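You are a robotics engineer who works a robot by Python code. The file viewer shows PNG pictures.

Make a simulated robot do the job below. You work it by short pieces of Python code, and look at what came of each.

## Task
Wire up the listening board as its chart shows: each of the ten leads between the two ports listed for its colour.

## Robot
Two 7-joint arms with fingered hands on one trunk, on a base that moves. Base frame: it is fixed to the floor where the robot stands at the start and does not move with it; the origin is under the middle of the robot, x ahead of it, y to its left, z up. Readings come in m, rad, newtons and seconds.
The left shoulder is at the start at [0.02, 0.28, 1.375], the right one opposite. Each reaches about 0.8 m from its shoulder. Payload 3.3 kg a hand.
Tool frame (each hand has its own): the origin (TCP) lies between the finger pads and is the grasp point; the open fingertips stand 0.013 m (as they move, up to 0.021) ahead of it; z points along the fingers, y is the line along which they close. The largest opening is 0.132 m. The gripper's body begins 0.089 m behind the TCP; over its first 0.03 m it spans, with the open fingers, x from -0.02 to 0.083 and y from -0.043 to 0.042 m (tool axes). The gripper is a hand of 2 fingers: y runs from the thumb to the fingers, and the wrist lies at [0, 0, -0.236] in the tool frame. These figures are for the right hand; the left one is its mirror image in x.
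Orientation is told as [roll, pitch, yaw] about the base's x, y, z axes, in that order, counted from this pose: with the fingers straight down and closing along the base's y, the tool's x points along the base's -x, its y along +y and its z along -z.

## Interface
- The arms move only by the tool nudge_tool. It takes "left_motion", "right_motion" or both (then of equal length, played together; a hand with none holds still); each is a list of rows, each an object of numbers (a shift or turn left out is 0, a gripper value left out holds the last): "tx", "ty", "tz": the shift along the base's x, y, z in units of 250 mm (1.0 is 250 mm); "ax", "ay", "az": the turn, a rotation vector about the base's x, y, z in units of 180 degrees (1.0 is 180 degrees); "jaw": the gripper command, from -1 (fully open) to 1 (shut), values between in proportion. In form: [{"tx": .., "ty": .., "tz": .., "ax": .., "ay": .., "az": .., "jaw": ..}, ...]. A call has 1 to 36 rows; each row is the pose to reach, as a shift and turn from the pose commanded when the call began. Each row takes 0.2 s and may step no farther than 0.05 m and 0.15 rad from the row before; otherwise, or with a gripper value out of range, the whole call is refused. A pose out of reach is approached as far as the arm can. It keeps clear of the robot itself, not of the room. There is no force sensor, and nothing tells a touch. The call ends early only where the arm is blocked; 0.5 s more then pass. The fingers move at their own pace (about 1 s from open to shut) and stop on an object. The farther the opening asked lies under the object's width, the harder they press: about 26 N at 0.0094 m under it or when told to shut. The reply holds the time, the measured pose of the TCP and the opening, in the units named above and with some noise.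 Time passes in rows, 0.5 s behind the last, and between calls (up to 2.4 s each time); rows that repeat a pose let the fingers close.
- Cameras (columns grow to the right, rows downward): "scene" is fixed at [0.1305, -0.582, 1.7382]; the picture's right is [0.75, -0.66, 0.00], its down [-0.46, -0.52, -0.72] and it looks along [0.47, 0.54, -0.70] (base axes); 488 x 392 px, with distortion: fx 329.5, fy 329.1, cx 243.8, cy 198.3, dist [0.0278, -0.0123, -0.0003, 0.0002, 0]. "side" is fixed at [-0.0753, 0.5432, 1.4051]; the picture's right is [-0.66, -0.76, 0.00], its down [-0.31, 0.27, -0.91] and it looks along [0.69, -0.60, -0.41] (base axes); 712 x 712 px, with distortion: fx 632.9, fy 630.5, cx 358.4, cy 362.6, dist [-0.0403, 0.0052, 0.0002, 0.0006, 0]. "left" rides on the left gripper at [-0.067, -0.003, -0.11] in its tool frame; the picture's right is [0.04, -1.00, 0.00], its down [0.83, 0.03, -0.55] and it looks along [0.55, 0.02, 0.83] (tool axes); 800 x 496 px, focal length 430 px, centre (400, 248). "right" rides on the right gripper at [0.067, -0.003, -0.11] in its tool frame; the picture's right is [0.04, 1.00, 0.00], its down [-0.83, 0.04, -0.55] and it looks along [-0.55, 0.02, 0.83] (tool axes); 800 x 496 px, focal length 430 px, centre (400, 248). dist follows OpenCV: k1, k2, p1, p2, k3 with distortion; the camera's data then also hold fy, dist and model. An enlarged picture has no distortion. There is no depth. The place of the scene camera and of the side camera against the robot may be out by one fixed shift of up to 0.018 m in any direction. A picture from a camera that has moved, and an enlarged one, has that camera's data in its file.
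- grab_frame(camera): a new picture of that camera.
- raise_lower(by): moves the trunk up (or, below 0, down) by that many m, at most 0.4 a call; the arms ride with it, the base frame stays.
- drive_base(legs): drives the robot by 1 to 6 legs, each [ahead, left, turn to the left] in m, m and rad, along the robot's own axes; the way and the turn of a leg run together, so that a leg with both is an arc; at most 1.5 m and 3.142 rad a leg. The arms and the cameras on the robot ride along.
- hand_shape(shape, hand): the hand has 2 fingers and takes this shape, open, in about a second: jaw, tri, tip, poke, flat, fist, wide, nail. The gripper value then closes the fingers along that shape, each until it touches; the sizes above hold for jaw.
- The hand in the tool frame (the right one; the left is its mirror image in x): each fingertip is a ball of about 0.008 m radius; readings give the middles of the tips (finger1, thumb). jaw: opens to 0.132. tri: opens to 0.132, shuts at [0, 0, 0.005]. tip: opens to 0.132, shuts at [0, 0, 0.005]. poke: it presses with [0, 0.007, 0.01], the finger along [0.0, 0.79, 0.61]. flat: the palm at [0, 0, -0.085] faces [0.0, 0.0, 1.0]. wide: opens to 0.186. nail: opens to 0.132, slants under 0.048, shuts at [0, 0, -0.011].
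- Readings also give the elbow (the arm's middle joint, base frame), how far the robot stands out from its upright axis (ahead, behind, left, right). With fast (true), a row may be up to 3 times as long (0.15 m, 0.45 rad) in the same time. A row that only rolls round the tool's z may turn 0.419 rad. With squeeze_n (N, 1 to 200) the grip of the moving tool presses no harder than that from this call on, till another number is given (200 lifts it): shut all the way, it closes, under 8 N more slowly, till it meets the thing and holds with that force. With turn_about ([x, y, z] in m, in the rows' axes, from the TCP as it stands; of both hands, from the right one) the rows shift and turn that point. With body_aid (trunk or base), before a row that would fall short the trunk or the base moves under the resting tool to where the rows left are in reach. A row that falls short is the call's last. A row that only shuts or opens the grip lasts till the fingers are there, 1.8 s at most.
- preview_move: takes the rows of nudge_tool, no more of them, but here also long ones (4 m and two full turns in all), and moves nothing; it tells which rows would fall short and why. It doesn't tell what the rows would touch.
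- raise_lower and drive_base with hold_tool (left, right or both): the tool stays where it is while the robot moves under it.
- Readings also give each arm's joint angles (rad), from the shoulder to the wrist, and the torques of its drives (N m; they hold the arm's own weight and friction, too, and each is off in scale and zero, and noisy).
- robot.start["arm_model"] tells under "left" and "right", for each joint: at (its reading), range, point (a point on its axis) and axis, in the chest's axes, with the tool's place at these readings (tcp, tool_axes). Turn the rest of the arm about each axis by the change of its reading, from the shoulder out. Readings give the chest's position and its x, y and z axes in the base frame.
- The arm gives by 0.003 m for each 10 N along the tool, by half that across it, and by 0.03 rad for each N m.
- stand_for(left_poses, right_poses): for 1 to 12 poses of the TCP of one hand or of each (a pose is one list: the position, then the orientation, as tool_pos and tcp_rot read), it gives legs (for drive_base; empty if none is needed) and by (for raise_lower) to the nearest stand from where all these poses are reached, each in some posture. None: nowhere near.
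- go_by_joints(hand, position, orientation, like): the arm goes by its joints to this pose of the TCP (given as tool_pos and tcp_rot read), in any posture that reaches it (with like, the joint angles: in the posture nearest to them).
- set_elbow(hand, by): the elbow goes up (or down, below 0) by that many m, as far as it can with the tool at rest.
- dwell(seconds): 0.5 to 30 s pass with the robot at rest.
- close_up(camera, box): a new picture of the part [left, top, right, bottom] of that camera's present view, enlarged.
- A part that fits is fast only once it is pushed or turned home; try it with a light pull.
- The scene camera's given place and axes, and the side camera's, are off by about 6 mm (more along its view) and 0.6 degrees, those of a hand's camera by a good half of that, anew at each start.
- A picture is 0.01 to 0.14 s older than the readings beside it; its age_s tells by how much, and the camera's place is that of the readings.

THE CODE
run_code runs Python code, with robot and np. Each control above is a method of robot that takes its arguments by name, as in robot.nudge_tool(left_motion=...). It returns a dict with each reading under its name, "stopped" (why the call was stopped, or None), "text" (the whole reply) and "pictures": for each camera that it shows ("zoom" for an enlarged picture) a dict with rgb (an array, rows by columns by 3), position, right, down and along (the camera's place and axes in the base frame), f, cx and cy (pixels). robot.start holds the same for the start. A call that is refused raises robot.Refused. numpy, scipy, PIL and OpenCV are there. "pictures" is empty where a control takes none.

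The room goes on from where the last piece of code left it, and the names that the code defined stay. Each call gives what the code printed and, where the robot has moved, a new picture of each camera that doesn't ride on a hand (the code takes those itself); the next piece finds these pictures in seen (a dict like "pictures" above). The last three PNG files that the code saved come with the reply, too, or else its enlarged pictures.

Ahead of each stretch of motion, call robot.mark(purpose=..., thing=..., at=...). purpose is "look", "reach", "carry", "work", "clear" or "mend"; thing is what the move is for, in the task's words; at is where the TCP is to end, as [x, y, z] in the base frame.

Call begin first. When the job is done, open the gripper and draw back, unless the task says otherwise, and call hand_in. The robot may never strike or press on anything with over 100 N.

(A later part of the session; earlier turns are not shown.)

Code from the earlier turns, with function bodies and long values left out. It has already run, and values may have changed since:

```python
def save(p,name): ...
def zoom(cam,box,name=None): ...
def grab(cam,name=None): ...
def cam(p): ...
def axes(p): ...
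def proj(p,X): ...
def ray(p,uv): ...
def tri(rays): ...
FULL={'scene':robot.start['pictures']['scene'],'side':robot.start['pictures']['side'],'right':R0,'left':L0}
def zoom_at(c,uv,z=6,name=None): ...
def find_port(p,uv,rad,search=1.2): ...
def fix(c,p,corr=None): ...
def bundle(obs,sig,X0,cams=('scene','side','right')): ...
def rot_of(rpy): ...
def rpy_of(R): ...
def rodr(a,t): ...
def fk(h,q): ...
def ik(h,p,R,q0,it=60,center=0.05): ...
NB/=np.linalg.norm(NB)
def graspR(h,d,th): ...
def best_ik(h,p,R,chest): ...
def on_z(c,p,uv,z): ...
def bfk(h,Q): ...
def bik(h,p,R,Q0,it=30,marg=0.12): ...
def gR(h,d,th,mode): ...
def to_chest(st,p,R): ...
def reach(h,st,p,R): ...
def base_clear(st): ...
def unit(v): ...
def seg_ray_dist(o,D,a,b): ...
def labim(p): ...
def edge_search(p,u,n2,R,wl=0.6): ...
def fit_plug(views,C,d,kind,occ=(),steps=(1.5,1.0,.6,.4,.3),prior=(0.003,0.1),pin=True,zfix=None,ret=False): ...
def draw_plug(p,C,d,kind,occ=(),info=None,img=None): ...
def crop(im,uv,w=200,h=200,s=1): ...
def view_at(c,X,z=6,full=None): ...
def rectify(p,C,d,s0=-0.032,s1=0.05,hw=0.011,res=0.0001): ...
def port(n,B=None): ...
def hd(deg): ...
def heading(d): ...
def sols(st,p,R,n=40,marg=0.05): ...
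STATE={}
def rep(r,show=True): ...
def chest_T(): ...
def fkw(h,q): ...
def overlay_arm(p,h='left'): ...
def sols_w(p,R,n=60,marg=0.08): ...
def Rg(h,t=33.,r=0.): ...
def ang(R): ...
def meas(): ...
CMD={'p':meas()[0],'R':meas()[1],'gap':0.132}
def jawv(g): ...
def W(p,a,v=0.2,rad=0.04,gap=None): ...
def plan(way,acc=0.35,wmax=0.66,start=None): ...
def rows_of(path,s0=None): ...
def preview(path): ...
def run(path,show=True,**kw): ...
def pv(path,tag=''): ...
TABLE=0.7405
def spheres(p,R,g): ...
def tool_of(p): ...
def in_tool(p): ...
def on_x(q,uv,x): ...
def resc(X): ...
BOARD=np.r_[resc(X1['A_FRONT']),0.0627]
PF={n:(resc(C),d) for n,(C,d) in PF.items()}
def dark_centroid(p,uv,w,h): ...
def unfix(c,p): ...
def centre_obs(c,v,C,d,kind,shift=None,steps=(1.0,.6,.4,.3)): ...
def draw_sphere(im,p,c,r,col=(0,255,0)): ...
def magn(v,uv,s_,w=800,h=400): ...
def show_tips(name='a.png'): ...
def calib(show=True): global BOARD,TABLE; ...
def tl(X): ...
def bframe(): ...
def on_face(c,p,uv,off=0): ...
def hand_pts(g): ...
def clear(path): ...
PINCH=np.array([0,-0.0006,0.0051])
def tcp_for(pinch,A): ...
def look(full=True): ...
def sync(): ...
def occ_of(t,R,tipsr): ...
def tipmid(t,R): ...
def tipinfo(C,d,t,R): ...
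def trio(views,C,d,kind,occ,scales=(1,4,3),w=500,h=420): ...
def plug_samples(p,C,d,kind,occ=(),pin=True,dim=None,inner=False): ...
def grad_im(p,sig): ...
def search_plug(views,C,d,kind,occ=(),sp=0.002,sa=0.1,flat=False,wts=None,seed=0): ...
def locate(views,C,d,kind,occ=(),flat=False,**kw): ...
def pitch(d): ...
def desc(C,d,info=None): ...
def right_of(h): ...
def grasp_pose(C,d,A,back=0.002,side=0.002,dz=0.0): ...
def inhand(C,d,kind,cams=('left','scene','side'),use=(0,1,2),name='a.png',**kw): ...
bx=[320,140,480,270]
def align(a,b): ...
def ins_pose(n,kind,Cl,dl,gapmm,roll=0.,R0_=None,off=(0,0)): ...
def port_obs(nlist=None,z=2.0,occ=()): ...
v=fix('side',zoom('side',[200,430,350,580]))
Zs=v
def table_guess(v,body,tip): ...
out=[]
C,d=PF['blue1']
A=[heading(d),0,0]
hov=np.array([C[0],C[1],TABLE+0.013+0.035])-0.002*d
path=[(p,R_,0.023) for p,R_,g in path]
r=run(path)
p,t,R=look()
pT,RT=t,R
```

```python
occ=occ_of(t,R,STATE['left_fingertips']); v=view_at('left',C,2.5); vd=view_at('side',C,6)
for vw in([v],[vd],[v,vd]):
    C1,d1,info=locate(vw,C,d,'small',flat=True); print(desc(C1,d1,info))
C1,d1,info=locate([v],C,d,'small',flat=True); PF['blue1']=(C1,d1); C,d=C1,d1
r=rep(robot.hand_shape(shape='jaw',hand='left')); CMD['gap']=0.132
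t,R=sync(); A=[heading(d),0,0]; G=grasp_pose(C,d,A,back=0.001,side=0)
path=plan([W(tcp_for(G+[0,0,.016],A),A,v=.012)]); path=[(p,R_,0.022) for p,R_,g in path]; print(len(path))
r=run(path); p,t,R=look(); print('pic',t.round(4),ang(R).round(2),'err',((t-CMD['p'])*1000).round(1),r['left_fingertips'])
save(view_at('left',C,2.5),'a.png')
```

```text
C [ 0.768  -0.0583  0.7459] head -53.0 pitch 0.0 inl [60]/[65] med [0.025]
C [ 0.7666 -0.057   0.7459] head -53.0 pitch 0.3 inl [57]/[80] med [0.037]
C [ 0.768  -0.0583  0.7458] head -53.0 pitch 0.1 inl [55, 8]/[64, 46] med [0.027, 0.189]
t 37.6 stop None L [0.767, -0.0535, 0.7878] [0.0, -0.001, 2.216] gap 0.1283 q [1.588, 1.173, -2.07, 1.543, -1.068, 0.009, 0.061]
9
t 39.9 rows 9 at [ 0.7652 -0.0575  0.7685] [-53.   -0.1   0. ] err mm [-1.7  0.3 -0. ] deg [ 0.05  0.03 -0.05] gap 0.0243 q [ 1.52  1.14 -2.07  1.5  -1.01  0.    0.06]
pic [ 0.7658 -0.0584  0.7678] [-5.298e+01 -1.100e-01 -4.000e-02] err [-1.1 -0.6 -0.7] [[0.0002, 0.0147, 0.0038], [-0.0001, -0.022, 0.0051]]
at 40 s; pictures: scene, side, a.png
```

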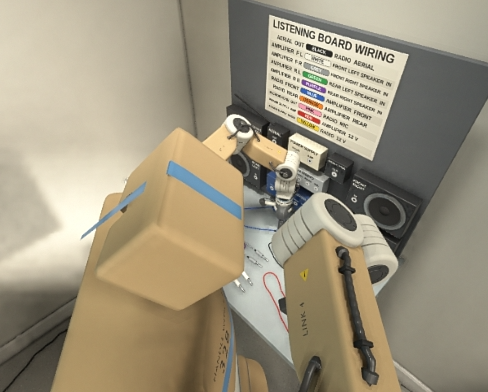

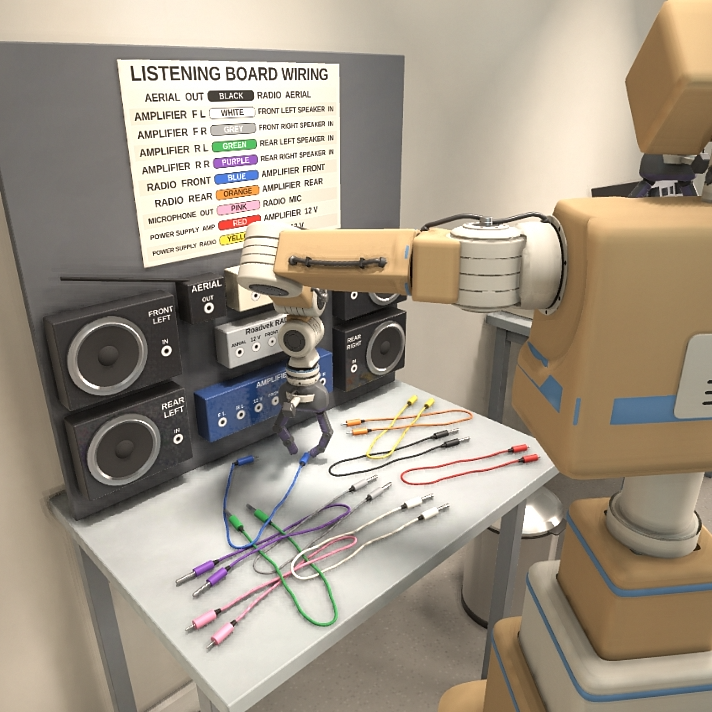

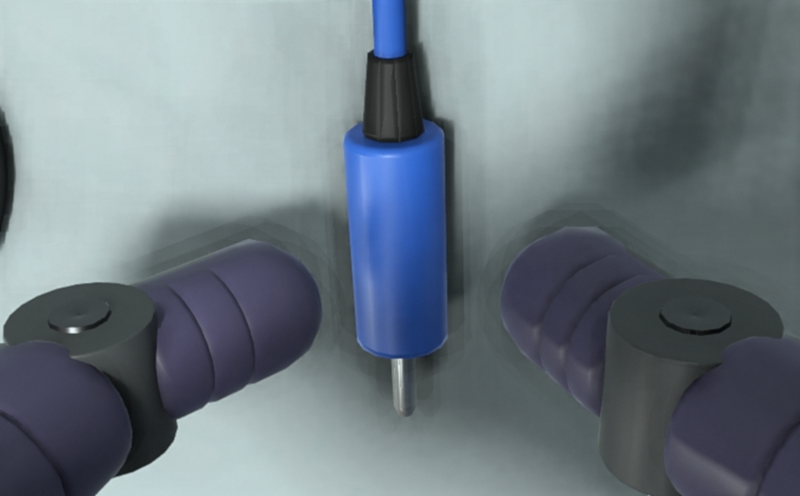

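```python
t,R=sync(); C=(C+np.array([0.7666,-0.057,0.7459]))/2; G=grasp_pose(C,d,A,back=0.001,side=0)
path=plan([W(tcp_for(G+[0,0,-.001],A),A,v=.02)]); path=[(p,R_,0.022) for p,R_,g in path]
r=run(path); p,t,R=look(); print('pic',t.round(4),ang(R).round(2),'err',((t-CMD['p'])*1000).round(1),r['left_fingertips'],r['left_joint torques'])
r=run([(CMD['p'],CMD['R'],0.0)],squeeze_n=10); p,t,R=look(); print('pic',t.round(4),ang(R).round(2),'err',((t-CMD['p'])*1000).round(1),r['left_fingertips'],r['left_joint torques'])
C1,d1,t,R=inhand(tipmid(t,R)+[0,0,-.002],d,'small',cams=('left','side'),use=(0,1))
```

```text
t 41.2 rows 5 at [ 0.7669 -0.056   0.754 ] [-53.    0.3   0.2] err mm [0.7 1.2 2.5] deg [-0.09 -0.36  0.01] gap 0.0235 q [ 1.48  1.13 -2.07  1.47 -0.96  0.    0.05]
pic [ 0.7661 -0.0575  0.7546] [-52.99   0.33   0.2 ] err [-0.1 -0.3  3.1] [[0.0, 0.0189, 0.0057], [-0.0003, -0.0203, 0.0045]] [6.42, 0.47, 3.98, -0.24, 0.28, 0.09, -0.08]
t 41.9 rows 1 at [ 0.7689 -0.0552  0.7542] [-52.9   0.5   0.6] err mm [2.7 2.  2.7] deg [-0.02 -0.73  0.13] gap 0.0139 q [ 1.48  1.13 -2.07  1.47 -0.96 -0.    0.05]
pic [ 0.7681 -0.055   0.7548] [-52.94   0.4    0.63] err [1.9 2.2 3.3] [[0.0, 0.0138, 0.0053], [0.0002, -0.016, 0.0053]] [6.19, 0.62, 3.83, 1.41, 0.15, 0.99, -0.05]
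C [ 0.7698 -0.0555  0.7453] head -51.9 pitch 0.5 inl [40, 50]/[52, 79] med [0.046, 0.054]
tip [ 0.7573 -0.0633  0.7496] along -1.6 radial 15.3 up 4.3
tip [ 0.7812 -0.0455  0.7499] along -0.8 radial 15.8 up 4.6
at 42 s; pictures: scene, side, a.png
```

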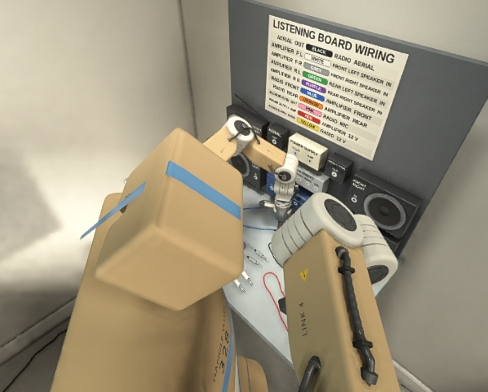

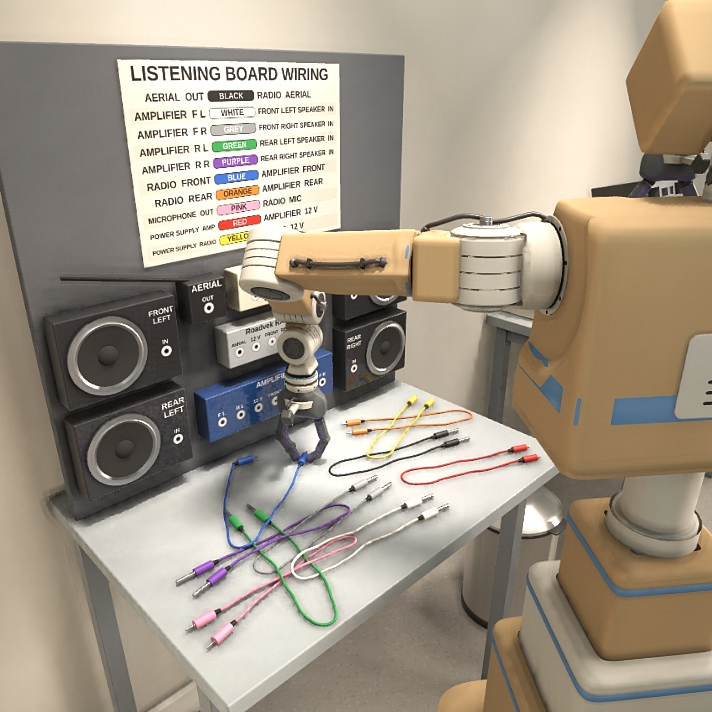

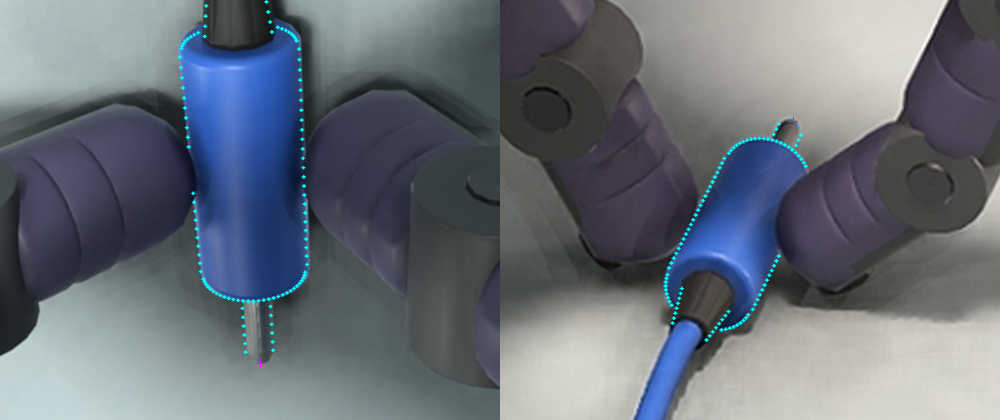

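```python
def show(tag=''):
    p,t,R=look(); print(tag,'pic',t.round(4),ang(R).round(2),'err',((t-CMD['p'])*1000).round(1),STATE['left_fingertips']); return t,R
p0=CMD['p']+[0,0,.001]
r=run([(p0,CMD['R'],0.0)]*3); t,R=show('closed'); a1=zoom('left',bx)
C1,d1,t,R=inhand(C1,d1,'small',cams=('left','side'),use=(0,1),name='a.png'); Cl,dl=(C1-t)@R,d1@R
r=run([(p0+[0,0,.004],CMD['R'],0.0),(p0+[0,0,.008],CMD['R'],0.0)]); t,R=show('lifted'); a2=zoom('left',bx)
C1,d1,t,R=inhand(t+R@Cl,R@dl,'small',cams=('left','side'),use=(0,1),name='b.png'); print(Cl,(C1-t)@R)
```

```text
t 42.9 rows 3 at [ 0.7667 -0.0546  0.7534] [-52.9   0.5   0.3] err mm [0.5 2.6 0.9] deg [-0.16 -0.55  0.07] gap 0.0085 q [ 1.48  1.13 -2.07  1.47 -0.96  0.    0.05]
closed pic [ 0.7675 -0.0561  0.7554] [-53.     0.39   0.29] err [1.3 1.1 2.9] [[0.0004, 0.0106, 0.0052], [-0.0001, -0.0129, 0.0047]]
C [ 0.7682 -0.0557  0.7472] head -51.7 pitch 5.8 inl [51, 19]/[54, 29] med [0.036, 0.065]
tip [ 0.7593 -0.0628  0.7502] along 0.4 radial 11.8 up 2.9
tip [ 0.7777 -0.0483  0.7508] along 0.5 radial 12.6 up 3.5
t 43.7 rows 2 at [ 0.7651 -0.0566  0.7608] [-53.    0.3   0. ] err mm [-1.1  0.6  0.3] deg [-0.27 -0.21  0.01] gap 0.0084 q [ 1.5   1.14 -2.07  1.5  -0.98 -0.    0.05]
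lifted pic [ 0.7649 -0.0558  0.7606] [-53.15   0.28   0.11] err [-1.3  1.4  0.1] [[0.0004, 0.0106, 0.0052], [0.0002, -0.0141, 0.0037]]
C [ 0.7656 -0.0555  0.7527] head -52.0 pitch 0.8 inl [38, 34]/[41, 59] med [0.023, 0.07]
tip [ 0.7567 -0.0625  0.7554] along 0.0 radial 11.6 up 2.7
tip [ 0.7763 -0.0475  0.7569] along 0.4 radial 14.1 up 4.2
[ 3.71885631e-05 -8.01442304e-04  8.20761947e-03] [ 0.0001433  -0.00066854  0.00792803]
at 44 s; pictures: scene, side, a.png, b.png
```

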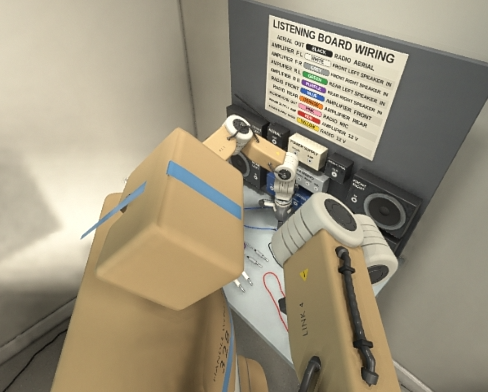

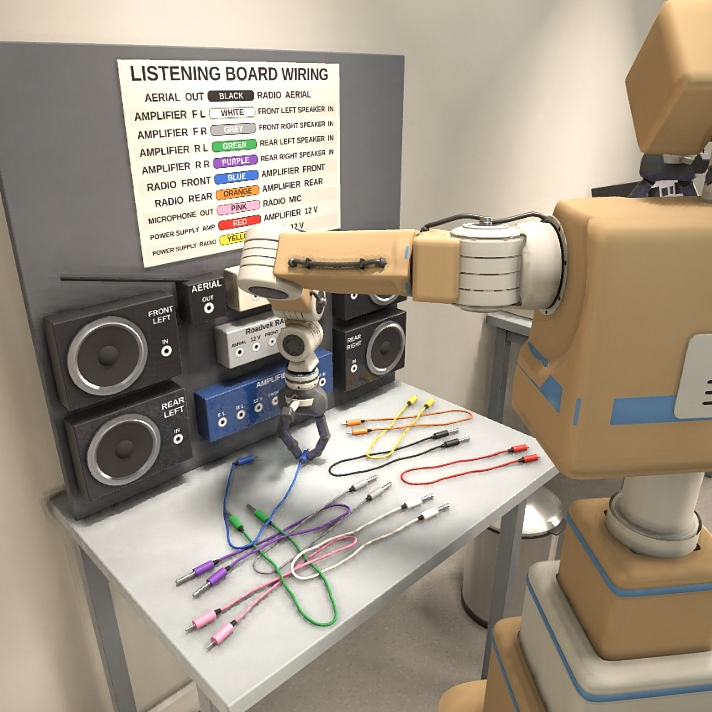

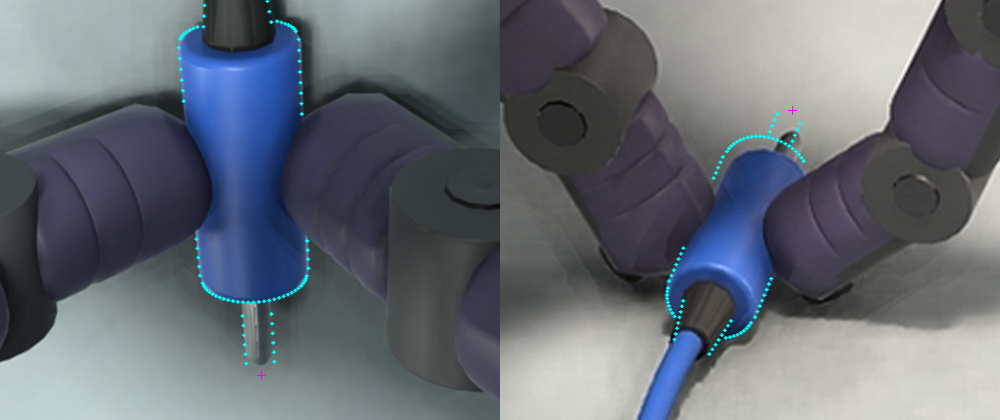

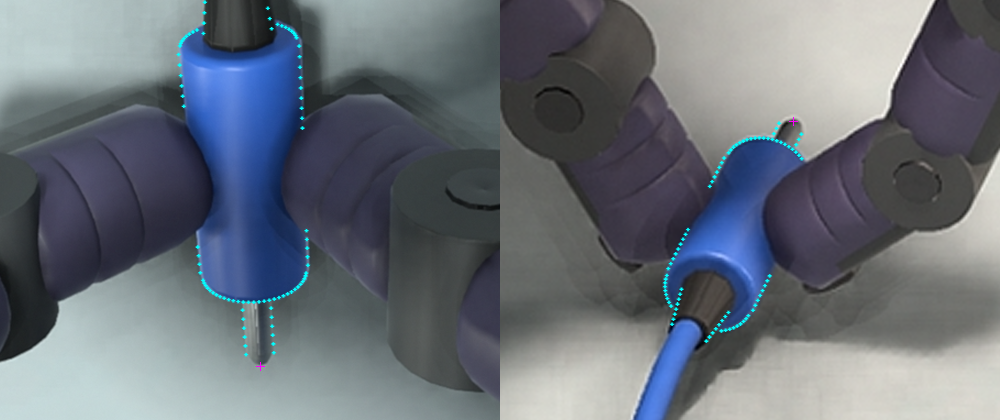

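```python
ims=[a2['rgb'][:,200:600]]
for sq in(17,26):
    r=run([(CMD['p'],CMD['R'],0.0)]*3,squeeze_n=sq); t,R=show(sq); ims.append(zoom('left',bx)['rgb'][:,200:600])
    if r['left_finger_gap']<0.003: break
save(np.hstack(ims),'a.png')
C1,d1,t,R=inhand(t+R@Cl,R@dl,'small',cams=('left','side'),use=(0,1),name='b.png'); print(Cl,(C1-t)@R)
```

```text
t 44.4 rows 3 at [ 0.7653 -0.0566  0.7608] [-53.    0.3   0. ] err mm [-0.9  0.6  0.3] deg [-0.27 -0.21  0.01] gap 0.0077 q [ 1.5   1.14 -2.07  1.49 -0.98 -0.    0.05]
17 pic [ 0.7651 -0.0558  0.7606] [-53.13   0.25   0.1 ] err [-1.1  1.4  0.1] [[0.0, 0.0104, 0.0048], [0.0003, -0.0119, 0.0035]]
t 45.1 rows 3 at [ 0.7653 -0.0566  0.7607] [-53.    0.3   0. ] err mm [-0.9  0.6  0.2] deg [-0.27 -0.21  0.01] gap 0.0083 q [ 1.5   1.14 -2.07  1.49 -0.98 -0.    0.05]
26 pic [ 0.7651 -0.0558  0.7606] [-53.13   0.25   0.1 ] err [-1.1  1.4  0.1] [[-0.0009, 0.01, 0.0044], [0.0003, -0.0112, 0.0036]]
C [ 0.7652 -0.0557  0.7528] head -52.1 pitch 0.7 inl [38, 34]/[39, 52] med [0.026, 0.069]
tip [ 0.7566 -0.0611  0.7561] along -1.1 radial 10.7 up 3.4
tip [ 0.7743 -0.0493  0.757 ] along 0.5 radial 11.8 up 4.2
[ 3.71885631e-05 -8.01442304e-04  8.20761947e-03] [ 2.71144713e-05 -1.20796497e-04  7.78501094e-03]
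at 45 s; pictures: scene, side, a.png, b.png
```

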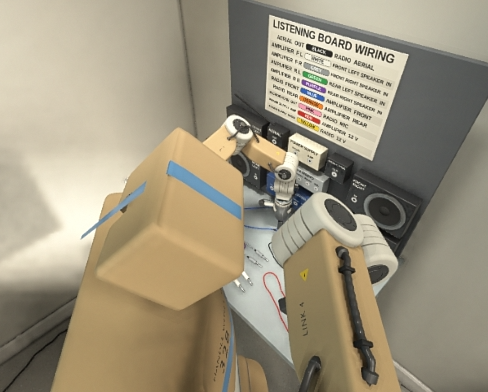

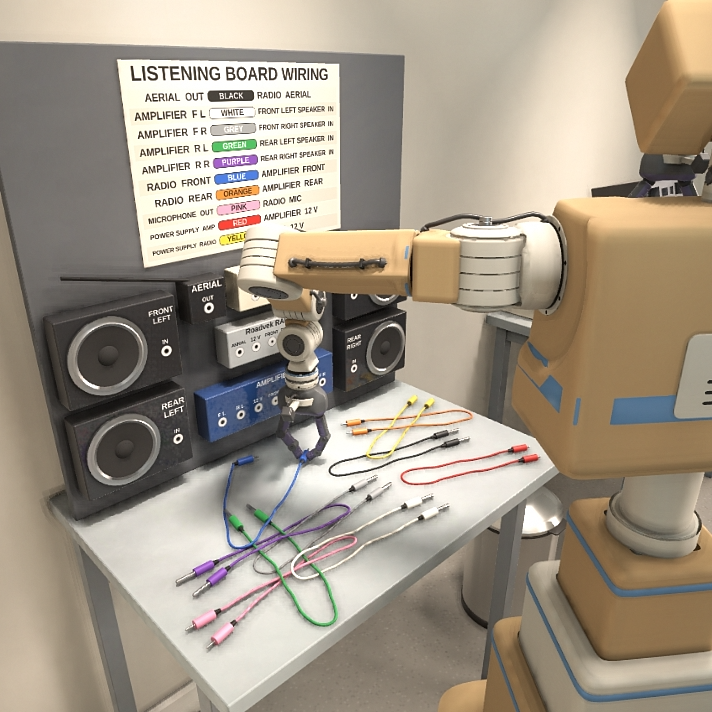

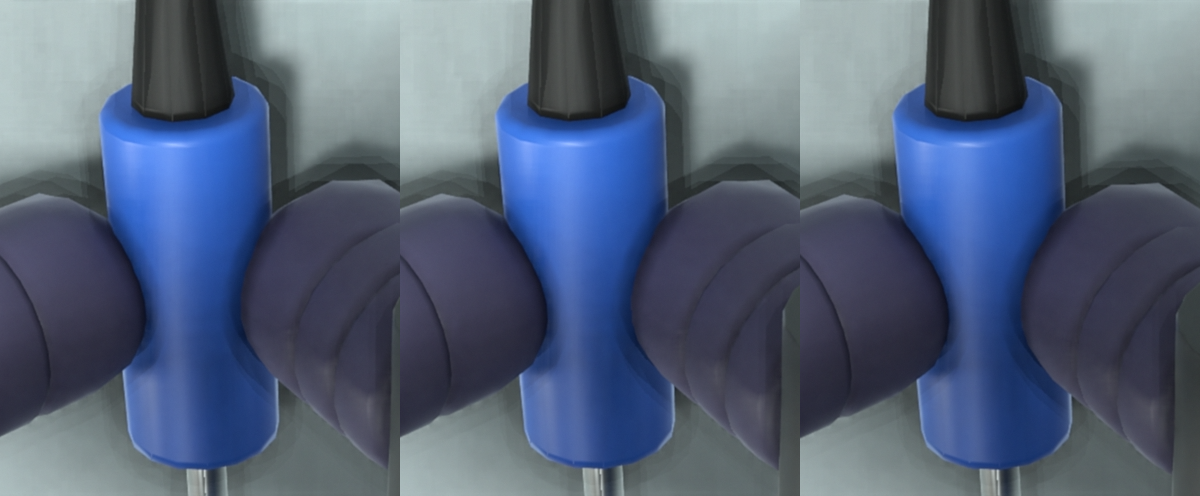

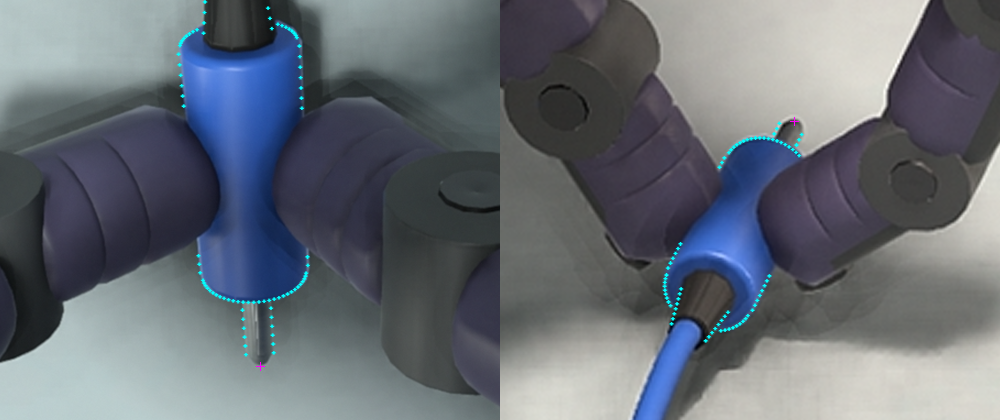

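```python
def est():
    p,t,R=look(); m,Rm=meas(); return (t+m)/2,R
def sync():
    t,R=est(); CMD.update(p=t.copy(),R=R.copy()); return t,R
def rock_path(P,h,th0=0,th1=40,zc=0.0112,n=7,gap=0.0,roll=0.):
    out=[]
    for k in range(1,n+1):
        s=k/n; s=s if k==n else s; th=th0+(th1-th0)*s; z=P[2]+(TABLE+zc-P[2])*min(1,k/2); A=[h,th,roll]
        out.append((tcp_for([P[0],P[1],z],A),Rg(*A),gap))
    return out
t,R=sync(); P=t+R@PINCH; h=ang(R)[0]; print(P)
robot.mark(purpose='carry',thing='blue lead',at=list(port('A_FRONT')-0.02*NB))
path=rock_path(P,h); print(clear(path))
if pv(path):
    r=run(path,squeeze_n=12); t,R=show('rocked')
    C1,d1,t,R=inhand(tipmid(t,R)+[0,0,-.0035],unit(hd(h)+[0,0,.12]),'small',cams=('left','side'),use=(0,1),name='b.png',sa=0.15)
```

```text
[ 0.76569863 -0.05583957  0.75552939]
{'board': (37.7, 'T1', 0), 'table': (3.0, 'T0', 1)}
 7 every row is in reach
t 47.0 rows 7 at [ 0.7652 -0.0522  0.7573] [-53.   40.3  -0.4] err mm [1.9 1.4 2.8] deg [-0.51  0.11  0.11] gap 0.0062 q [ 1.09  1.5  -2.17  1.69  0.22  0.03 -0.24]
rocked pic [ 0.7633 -0.0534  0.7559] [-52.91  40.24  -0.36] err [0.1 0.2 1.4] [[0.0004, 0.0072, 0.0035], [0.0007, -0.0087, 0.0033]]
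C [ 0.7656 -0.0538  0.7474] head -46.2 pitch 2.8 inl [21, 18]/[24, 31] med [0.013, 0.107]
tip [ 0.7591 -0.0598  0.7536] along 0.1 radial 10.8 up 6.1
tip [ 0.7719 -0.0503  0.7538] along 2.1 radial 9.4 up 6.3
at 47 s; pictures: scene, side, b.png
```

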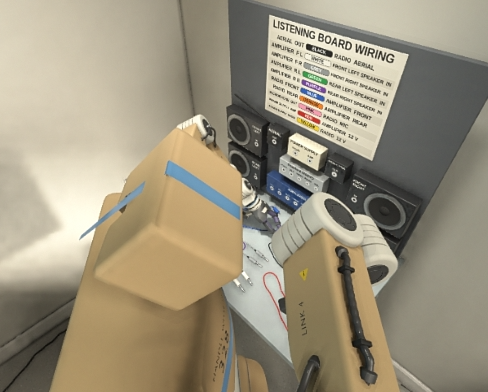

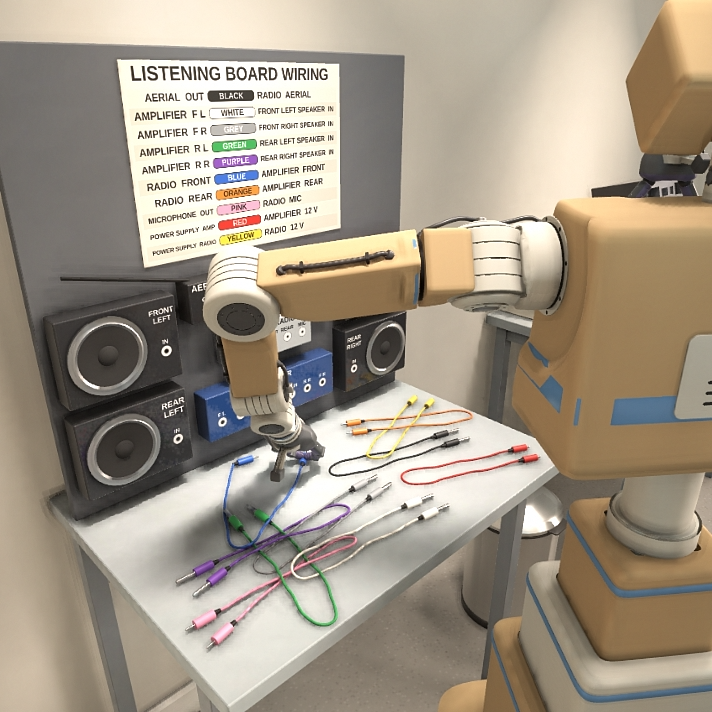

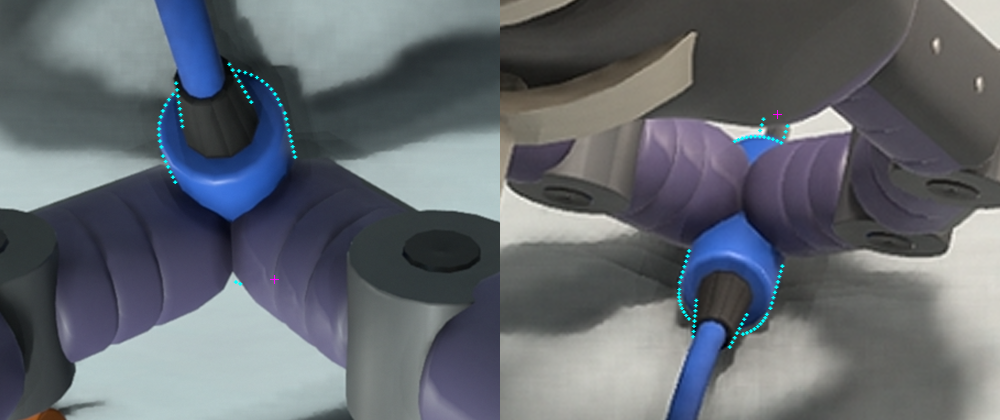

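```python
Cl,dl=(C1-t)@R,d1@R; print(STATE['left_joint torques']); a1=zoom('left',bx)
p0=CMD['p'].copy()
r=run([(p0+[0,0,.004],CMD['R'],0.0),(p0+[0,0,.008],CMD['R'],0.0)]); t,R=show('lifted'); print(STATE['left_joint torques']); a2=zoom('left',bx)
save(np.hstack([a1['rgb'][:,150:650],a2['rgb'][:,150:650]]),'a.png')
```

```text
[1.08, 6.11, 2.25, -0.87, -0.15, -0.32, -0.09]
t 47.8 rows 2 at [ 0.7644 -0.0539  0.7616] [-53.1  40.1  -0.4] err mm [ 1.1 -0.3 -0.9] deg [-0.35  0.29  0.08] gap 0.0029 q [ 1.1   1.52 -2.16  1.71  0.18  0.03 -0.25]
lifted pic [ 0.764  -0.0537  0.7624] [-52.95  40.15  -0.33] err [ 0.8 -0.1 -0.1] [[0.0003, 0.0063, 0.0041], [0.0007, -0.0087, 0.0033]]
[3.38, 6.01, 4.1, -0.15, 0.86, 0.11, -0.06]
at 48 s; pictures: scene, side, a.png
```

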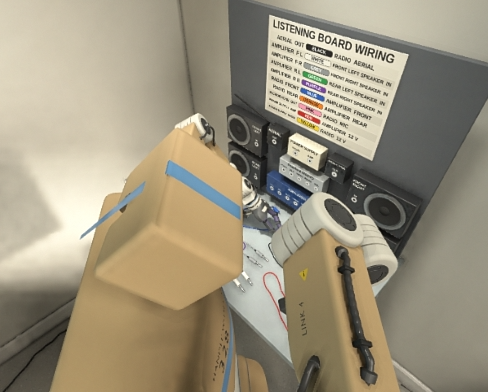

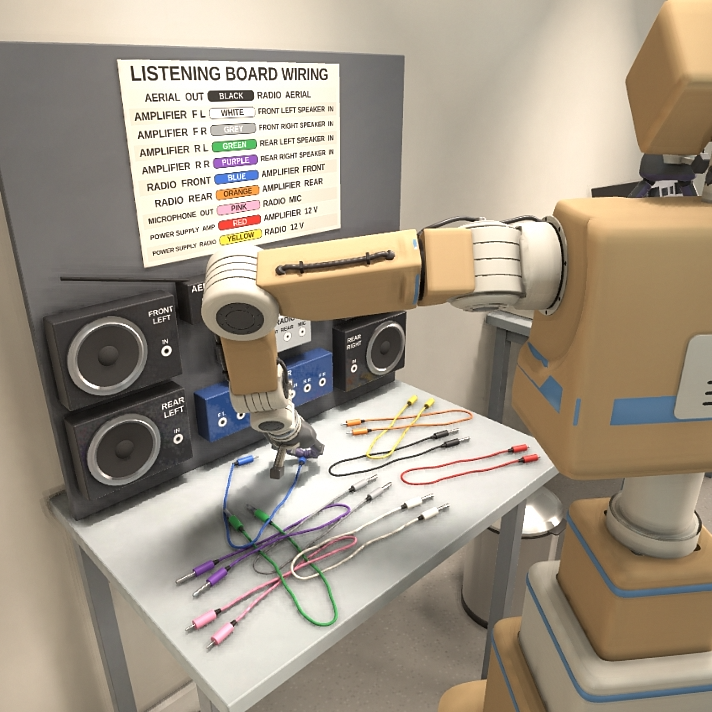

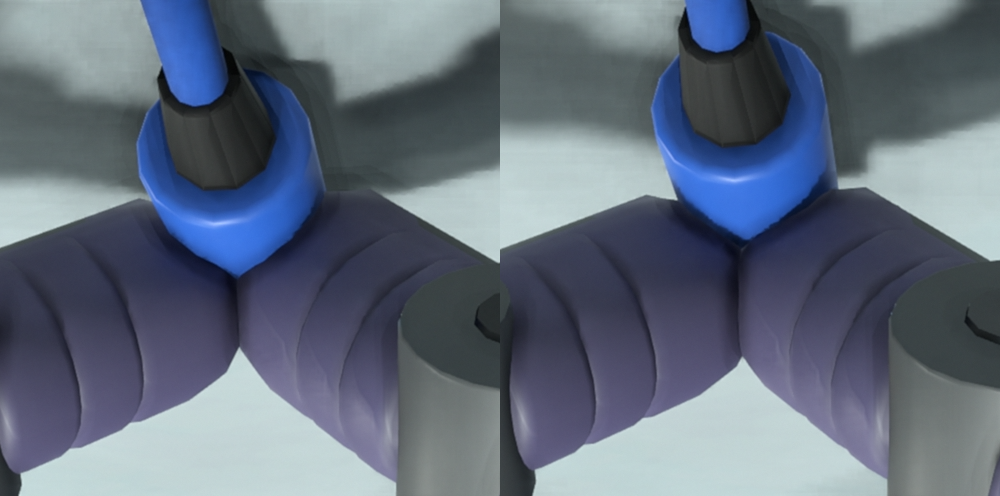

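```python
C1,d1,t,R=inhand(t+R@Cl+[0,0,-.003],R@dl,'small',cams=('left','side','scene'),use=(0,1,2),name='b.png',sa=0.15)
vd=view_at('side',C1,6); vs=view_at('scene',C1,6)
save(np.hstack([(255*(magn(vd,proj(vd,C1),4,700,600)['rgb']/255)**.7),(255*(magn(vs,proj(vs,C1),6,700,600)['rgb']/255)**.7)]),'a.png')
```

```text
C [ 0.7665 -0.0535  0.7506] head -48.1 pitch 3.9 inl [22, 37, 0]/[24, 48, 2] med [0.018, 0.07, 0.9]
tip [ 0.7607 -0.0598  0.7595] along 1.5 radial 12.2 up 8.8
tip [ 0.7726 -0.0506  0.7603] along 2.6 radial 11.5 up 9.5
at 48 s; pictures: b.png, a.png
```

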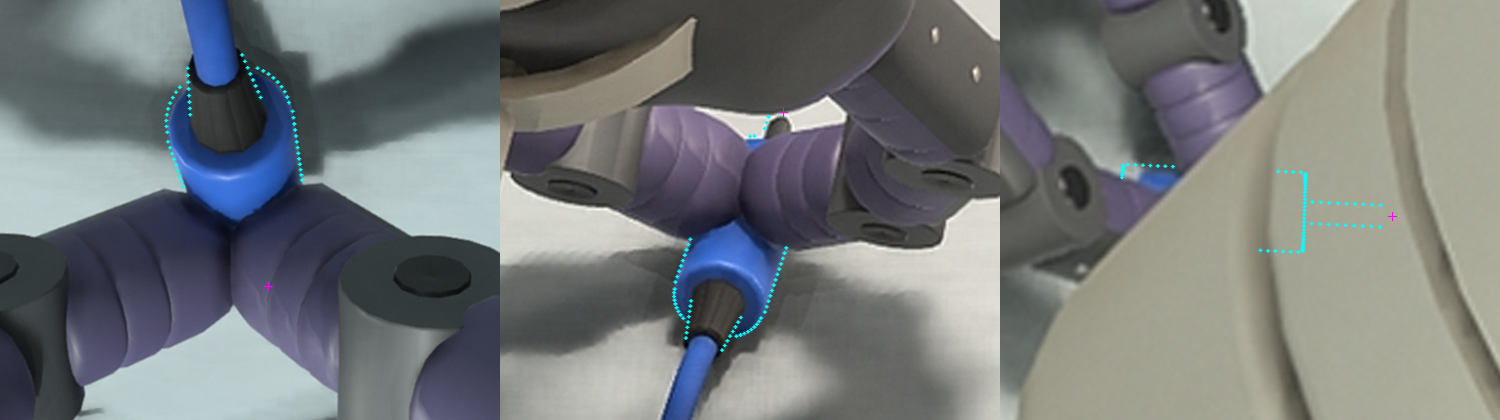

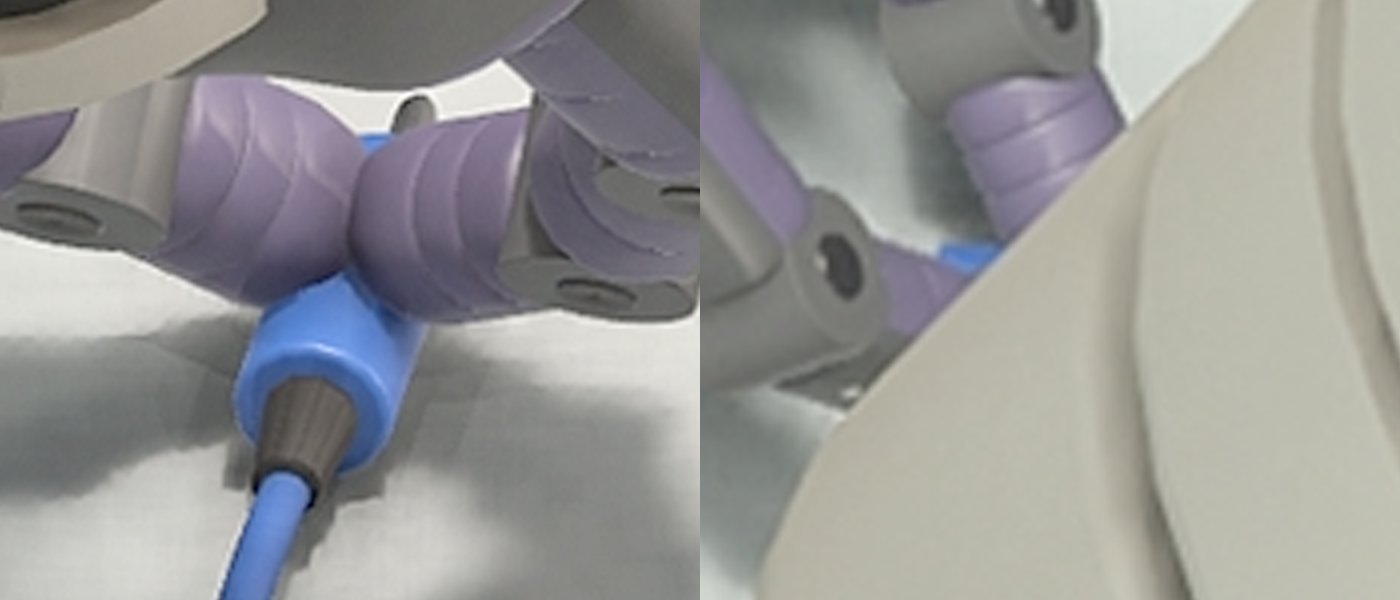

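```python
robot.mark(purpose='mend',thing='blue lead',at=list(C1))
t,R=sync(); p0=CMD['p']+[0,0,-.0045]; Rn=Rg(-49,38,0); P=p0+R@PINCH; p1=tcp_for(P,[-49,38,0])
r=run([(p1,Rn,0.0),(p1,Rn,0.0),(p1,Rn,0.023)]); t,R=show('open')
occ=occ_of(t,R,STATE['left_fingertips']); v=view_at('left',C1,2.5); vd=view_at('side',C1,6)
C0=C1.copy(); C0[2]=TABLE+.0065
C,d,info=locate([vd],C0,d1*[1,1,0],'small',occ,flat=True,sp=0.003); print(desc(C,d,info))
C,d,info=locate([v],C0,d1*[1,1,0],'small',occ,flat=True,sp=0.003); print(desc(C,d,info))
save(trio([v,vd],C,d,'small',occ,(1,2.3)),'a.png')
```

```text
t 49.3 rows 3 at [ 0.7631 -0.0547  0.7575] [-49.   37.8  -0.1] err mm [-1.  -0.6 -0.1] deg [ 0.08  0.19 -0.03] gap 0.0235 q [ 1.11  1.52 -2.15  1.75  0.13 -0.08 -0.2 ]
open pic [ 0.763  -0.0548  0.7575] [-4.911e+01  3.783e+01 -4.000e-02] err [-1.1 -0.7 -0.1] [[0.0, 0.0204, 0.0051], [0.0, -0.0216, 0.0044]]
C [ 0.7689 -0.056   0.7459] head -49.5 pitch 0.4 inl [73]/[94] med [0.064]
C [ 0.7688 -0.0574  0.746 ] head -49.3 pitch 1.1 inl [64]/[67] med [0.025]
at 49 s; pictures: scene, side, a.png
```

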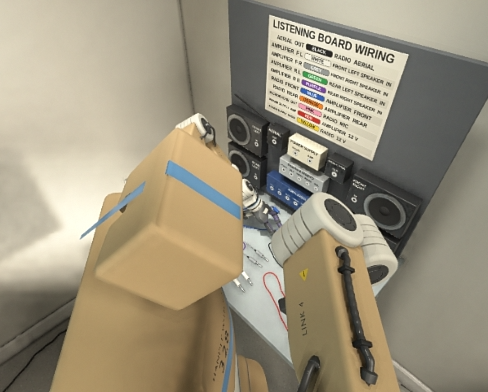

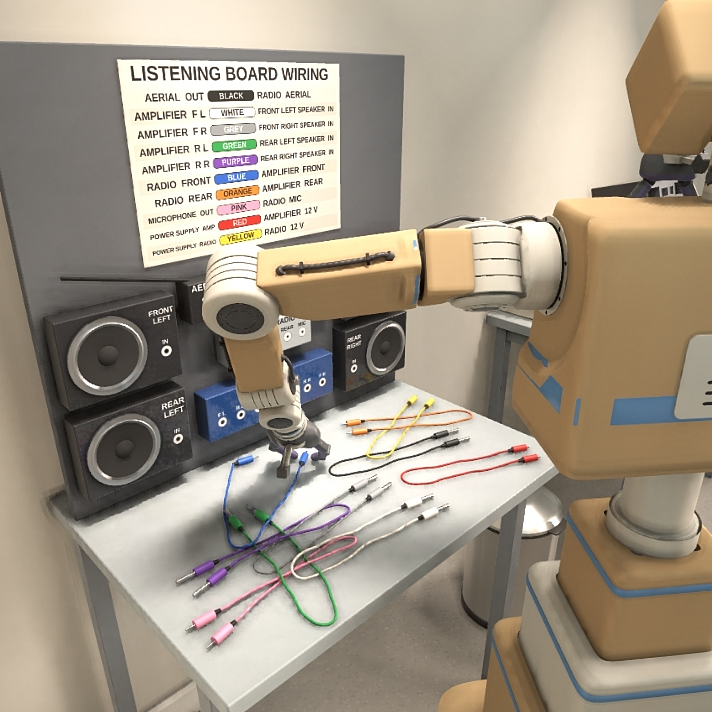

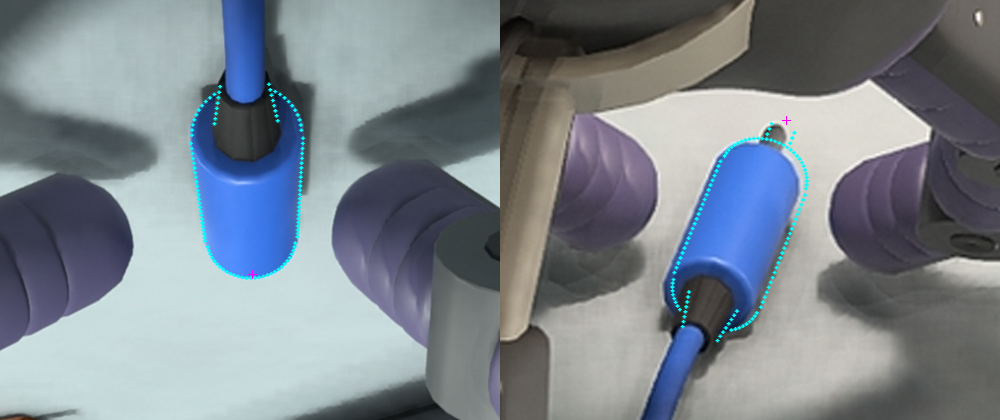

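```python
C=np.array([0.7688,-0.0570,TABLE+.0065]); d=hd(-49.4); A=[-49.4,36,0]
t,R=sync(); G=C-0.002*d; G[2]=TABLE+0.0113-0.002
p1=tcp_for(G,A); Rn=Rg(*A)
r=run([((CMD['p']+p1)/2+[0,0,.001],Rn,0.023),(p1,Rn,0.023),(p1,Rn,0.023)]); t,R=show('down')
r=run([(p1,Rn,0.0)]*4,squeeze_n=8); t,R=show('closed'); ims=[zoom('left',bx)['rgb'][:,200:600]]
r=run([(p1+[0,0,.005],Rn,0.0),(p1+[0,0,.009],Rn,0.0)]); t,R=show('lifted'); ims.append(zoom('left',bx)['rgb'][:,200:600])
C1,d1,t,R=inhand(tipmid(t,R)+[0,0,-.0045]+.002*d,d,'small',cams=('left','side'),use=(0,1),name='b.png'); Cl,dl=(C1-t)@R,d1@R
save(np.hstack(ims),'a.png')
```

```text
t 50.1 rows 3 at [ 0.7665 -0.0516  0.7553] [-49.   36.1   0.1] err mm [1.4 2.  2.5] deg [-0.01 -0.13  0.39] gap 0.023 q [ 1.13  1.51 -2.13  1.74  0.07 -0.08 -0.18]
down pic [ 0.7668 -0.0524  0.7549] [-4.915e+01  3.598e+01  3.000e-02] err [1.7 1.2 2.1] [[0.0, 0.0204, 0.0051], [-0.0002, -0.0202, 0.0048]]
t 51.3 rows 4 at [ 0.7673 -0.0526  0.7543] [-49.1  36.1   0.2] err mm [2.2 1.  1.5] deg [ 0.05 -0.2   0.34] gap 0.0083 q [ 1.13  1.51 -2.13  1.74  0.07 -0.08 -0.18]
closed pic [ 0.7685 -0.0521  0.7536] [-49.05  35.95   0.33] err [3.4 1.5 0.7] [[-0.0002, 0.0119, 0.0056], [0.0006, -0.0117, 0.0035]]
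t 52.0 rows 2 at [ 0.7657 -0.0515  0.761 ] [-49.1  35.9   0.1] err mm [ 0.6  2.1 -0.8] deg [ 0.12 -0.02  0.33] gap 0.0074 q [ 1.14  1.54 -2.11  1.76  0.04 -0.08 -0.19]
lifted pic [ 0.7667 -0.0504  0.7616] [-49.17  35.83   0.18] err [ 1.6  3.2 -0.2] [[-0.0002, 0.0119, 0.0056], [-0.0003, -0.012, 0.0051]]
C [ 0.7707 -0.0559  0.7514] head -49.3 pitch 3.1 inl [30, 20]/[30, 36] med [0.018, 0.09]
tip [ 0.7599 -0.0607  0.7568] along -3.2 radial 12.6 up 5.5
tip [ 0.7777 -0.0448  0.7572] along -3.6 radial 13.9 up 5.9
at 52 s; pictures: scene, side, b.png, a.png
```

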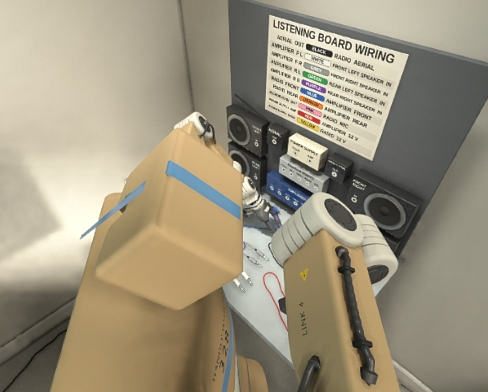

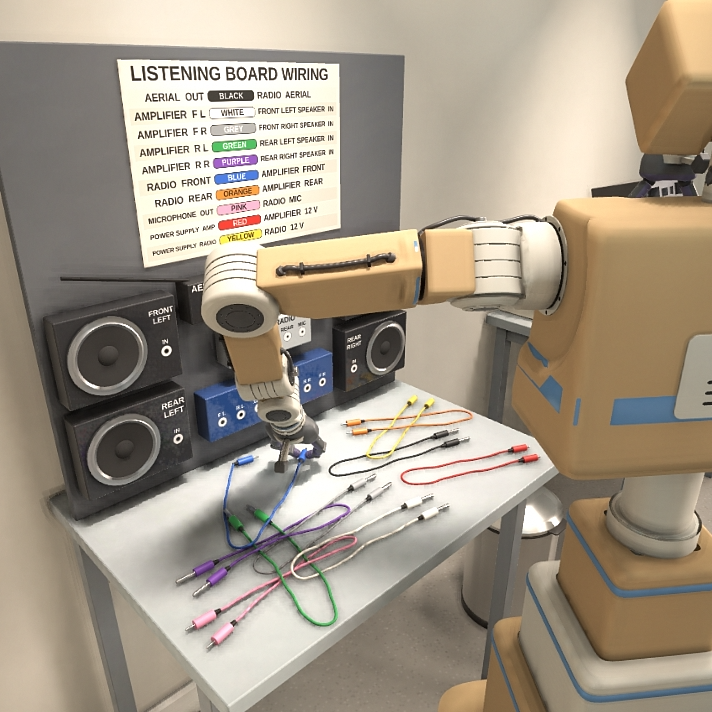

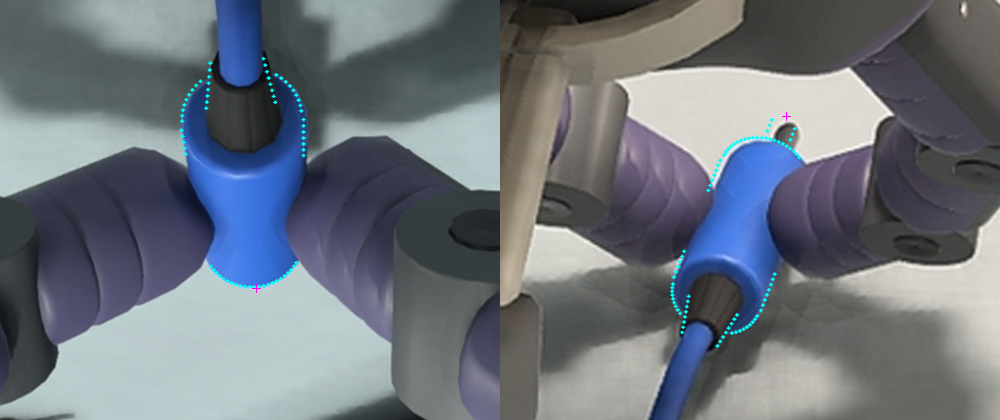

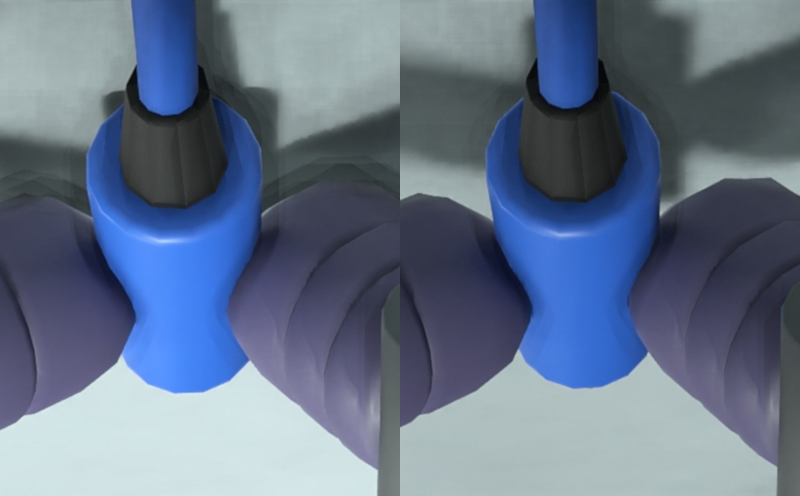

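```python
ims=ims[1:]
for sq in(16,26):
    r=run([(CMD['p'],CMD['R'],0.0)]*3,squeeze_n=sq); t,R=show(sq); ims.append(zoom('left',bx)['rgb'][:,200:600])
    if r['left_finger_gap']<0.004: break
save(np.hstack(ims),'a.png')
```

```text
t 53.0 rows 3 at [ 0.7658 -0.0518  0.7608] [-49.   35.9   0. ] err mm [ 0.7  1.8 -1. ] deg [0.09 0.01 0.41] gap 0.0066 q [ 1.14  1.54 -2.11  1.76  0.04 -0.08 -0.19]
16 pic [ 0.7668 -0.0507  0.7615] [-49.18  35.85   0.14] err [ 1.7  2.9 -0.4] [[-0.0002, 0.0119, 0.0056], [0.0006, -0.0106, 0.0053]]
t 54.2 rows 3 at [ 0.7659 -0.0515  0.7611] [-49.   35.9   0. ] err mm [ 0.8  2.1 -0.7] deg [0.09 0.01 0.41] gap 0.0031 q [ 1.15  1.54 -2.11  1.76  0.04 -0.08 -0.19]
26 pic [ 0.7668 -0.0504  0.7617] [-49.17  35.85   0.15] err [ 1.7  3.2 -0.1] [[-0.0003, 0.0073, 0.0035], [-0.0003, -0.008, 0.0041]]
at 55 s; pictures: scene, side, a.png
```

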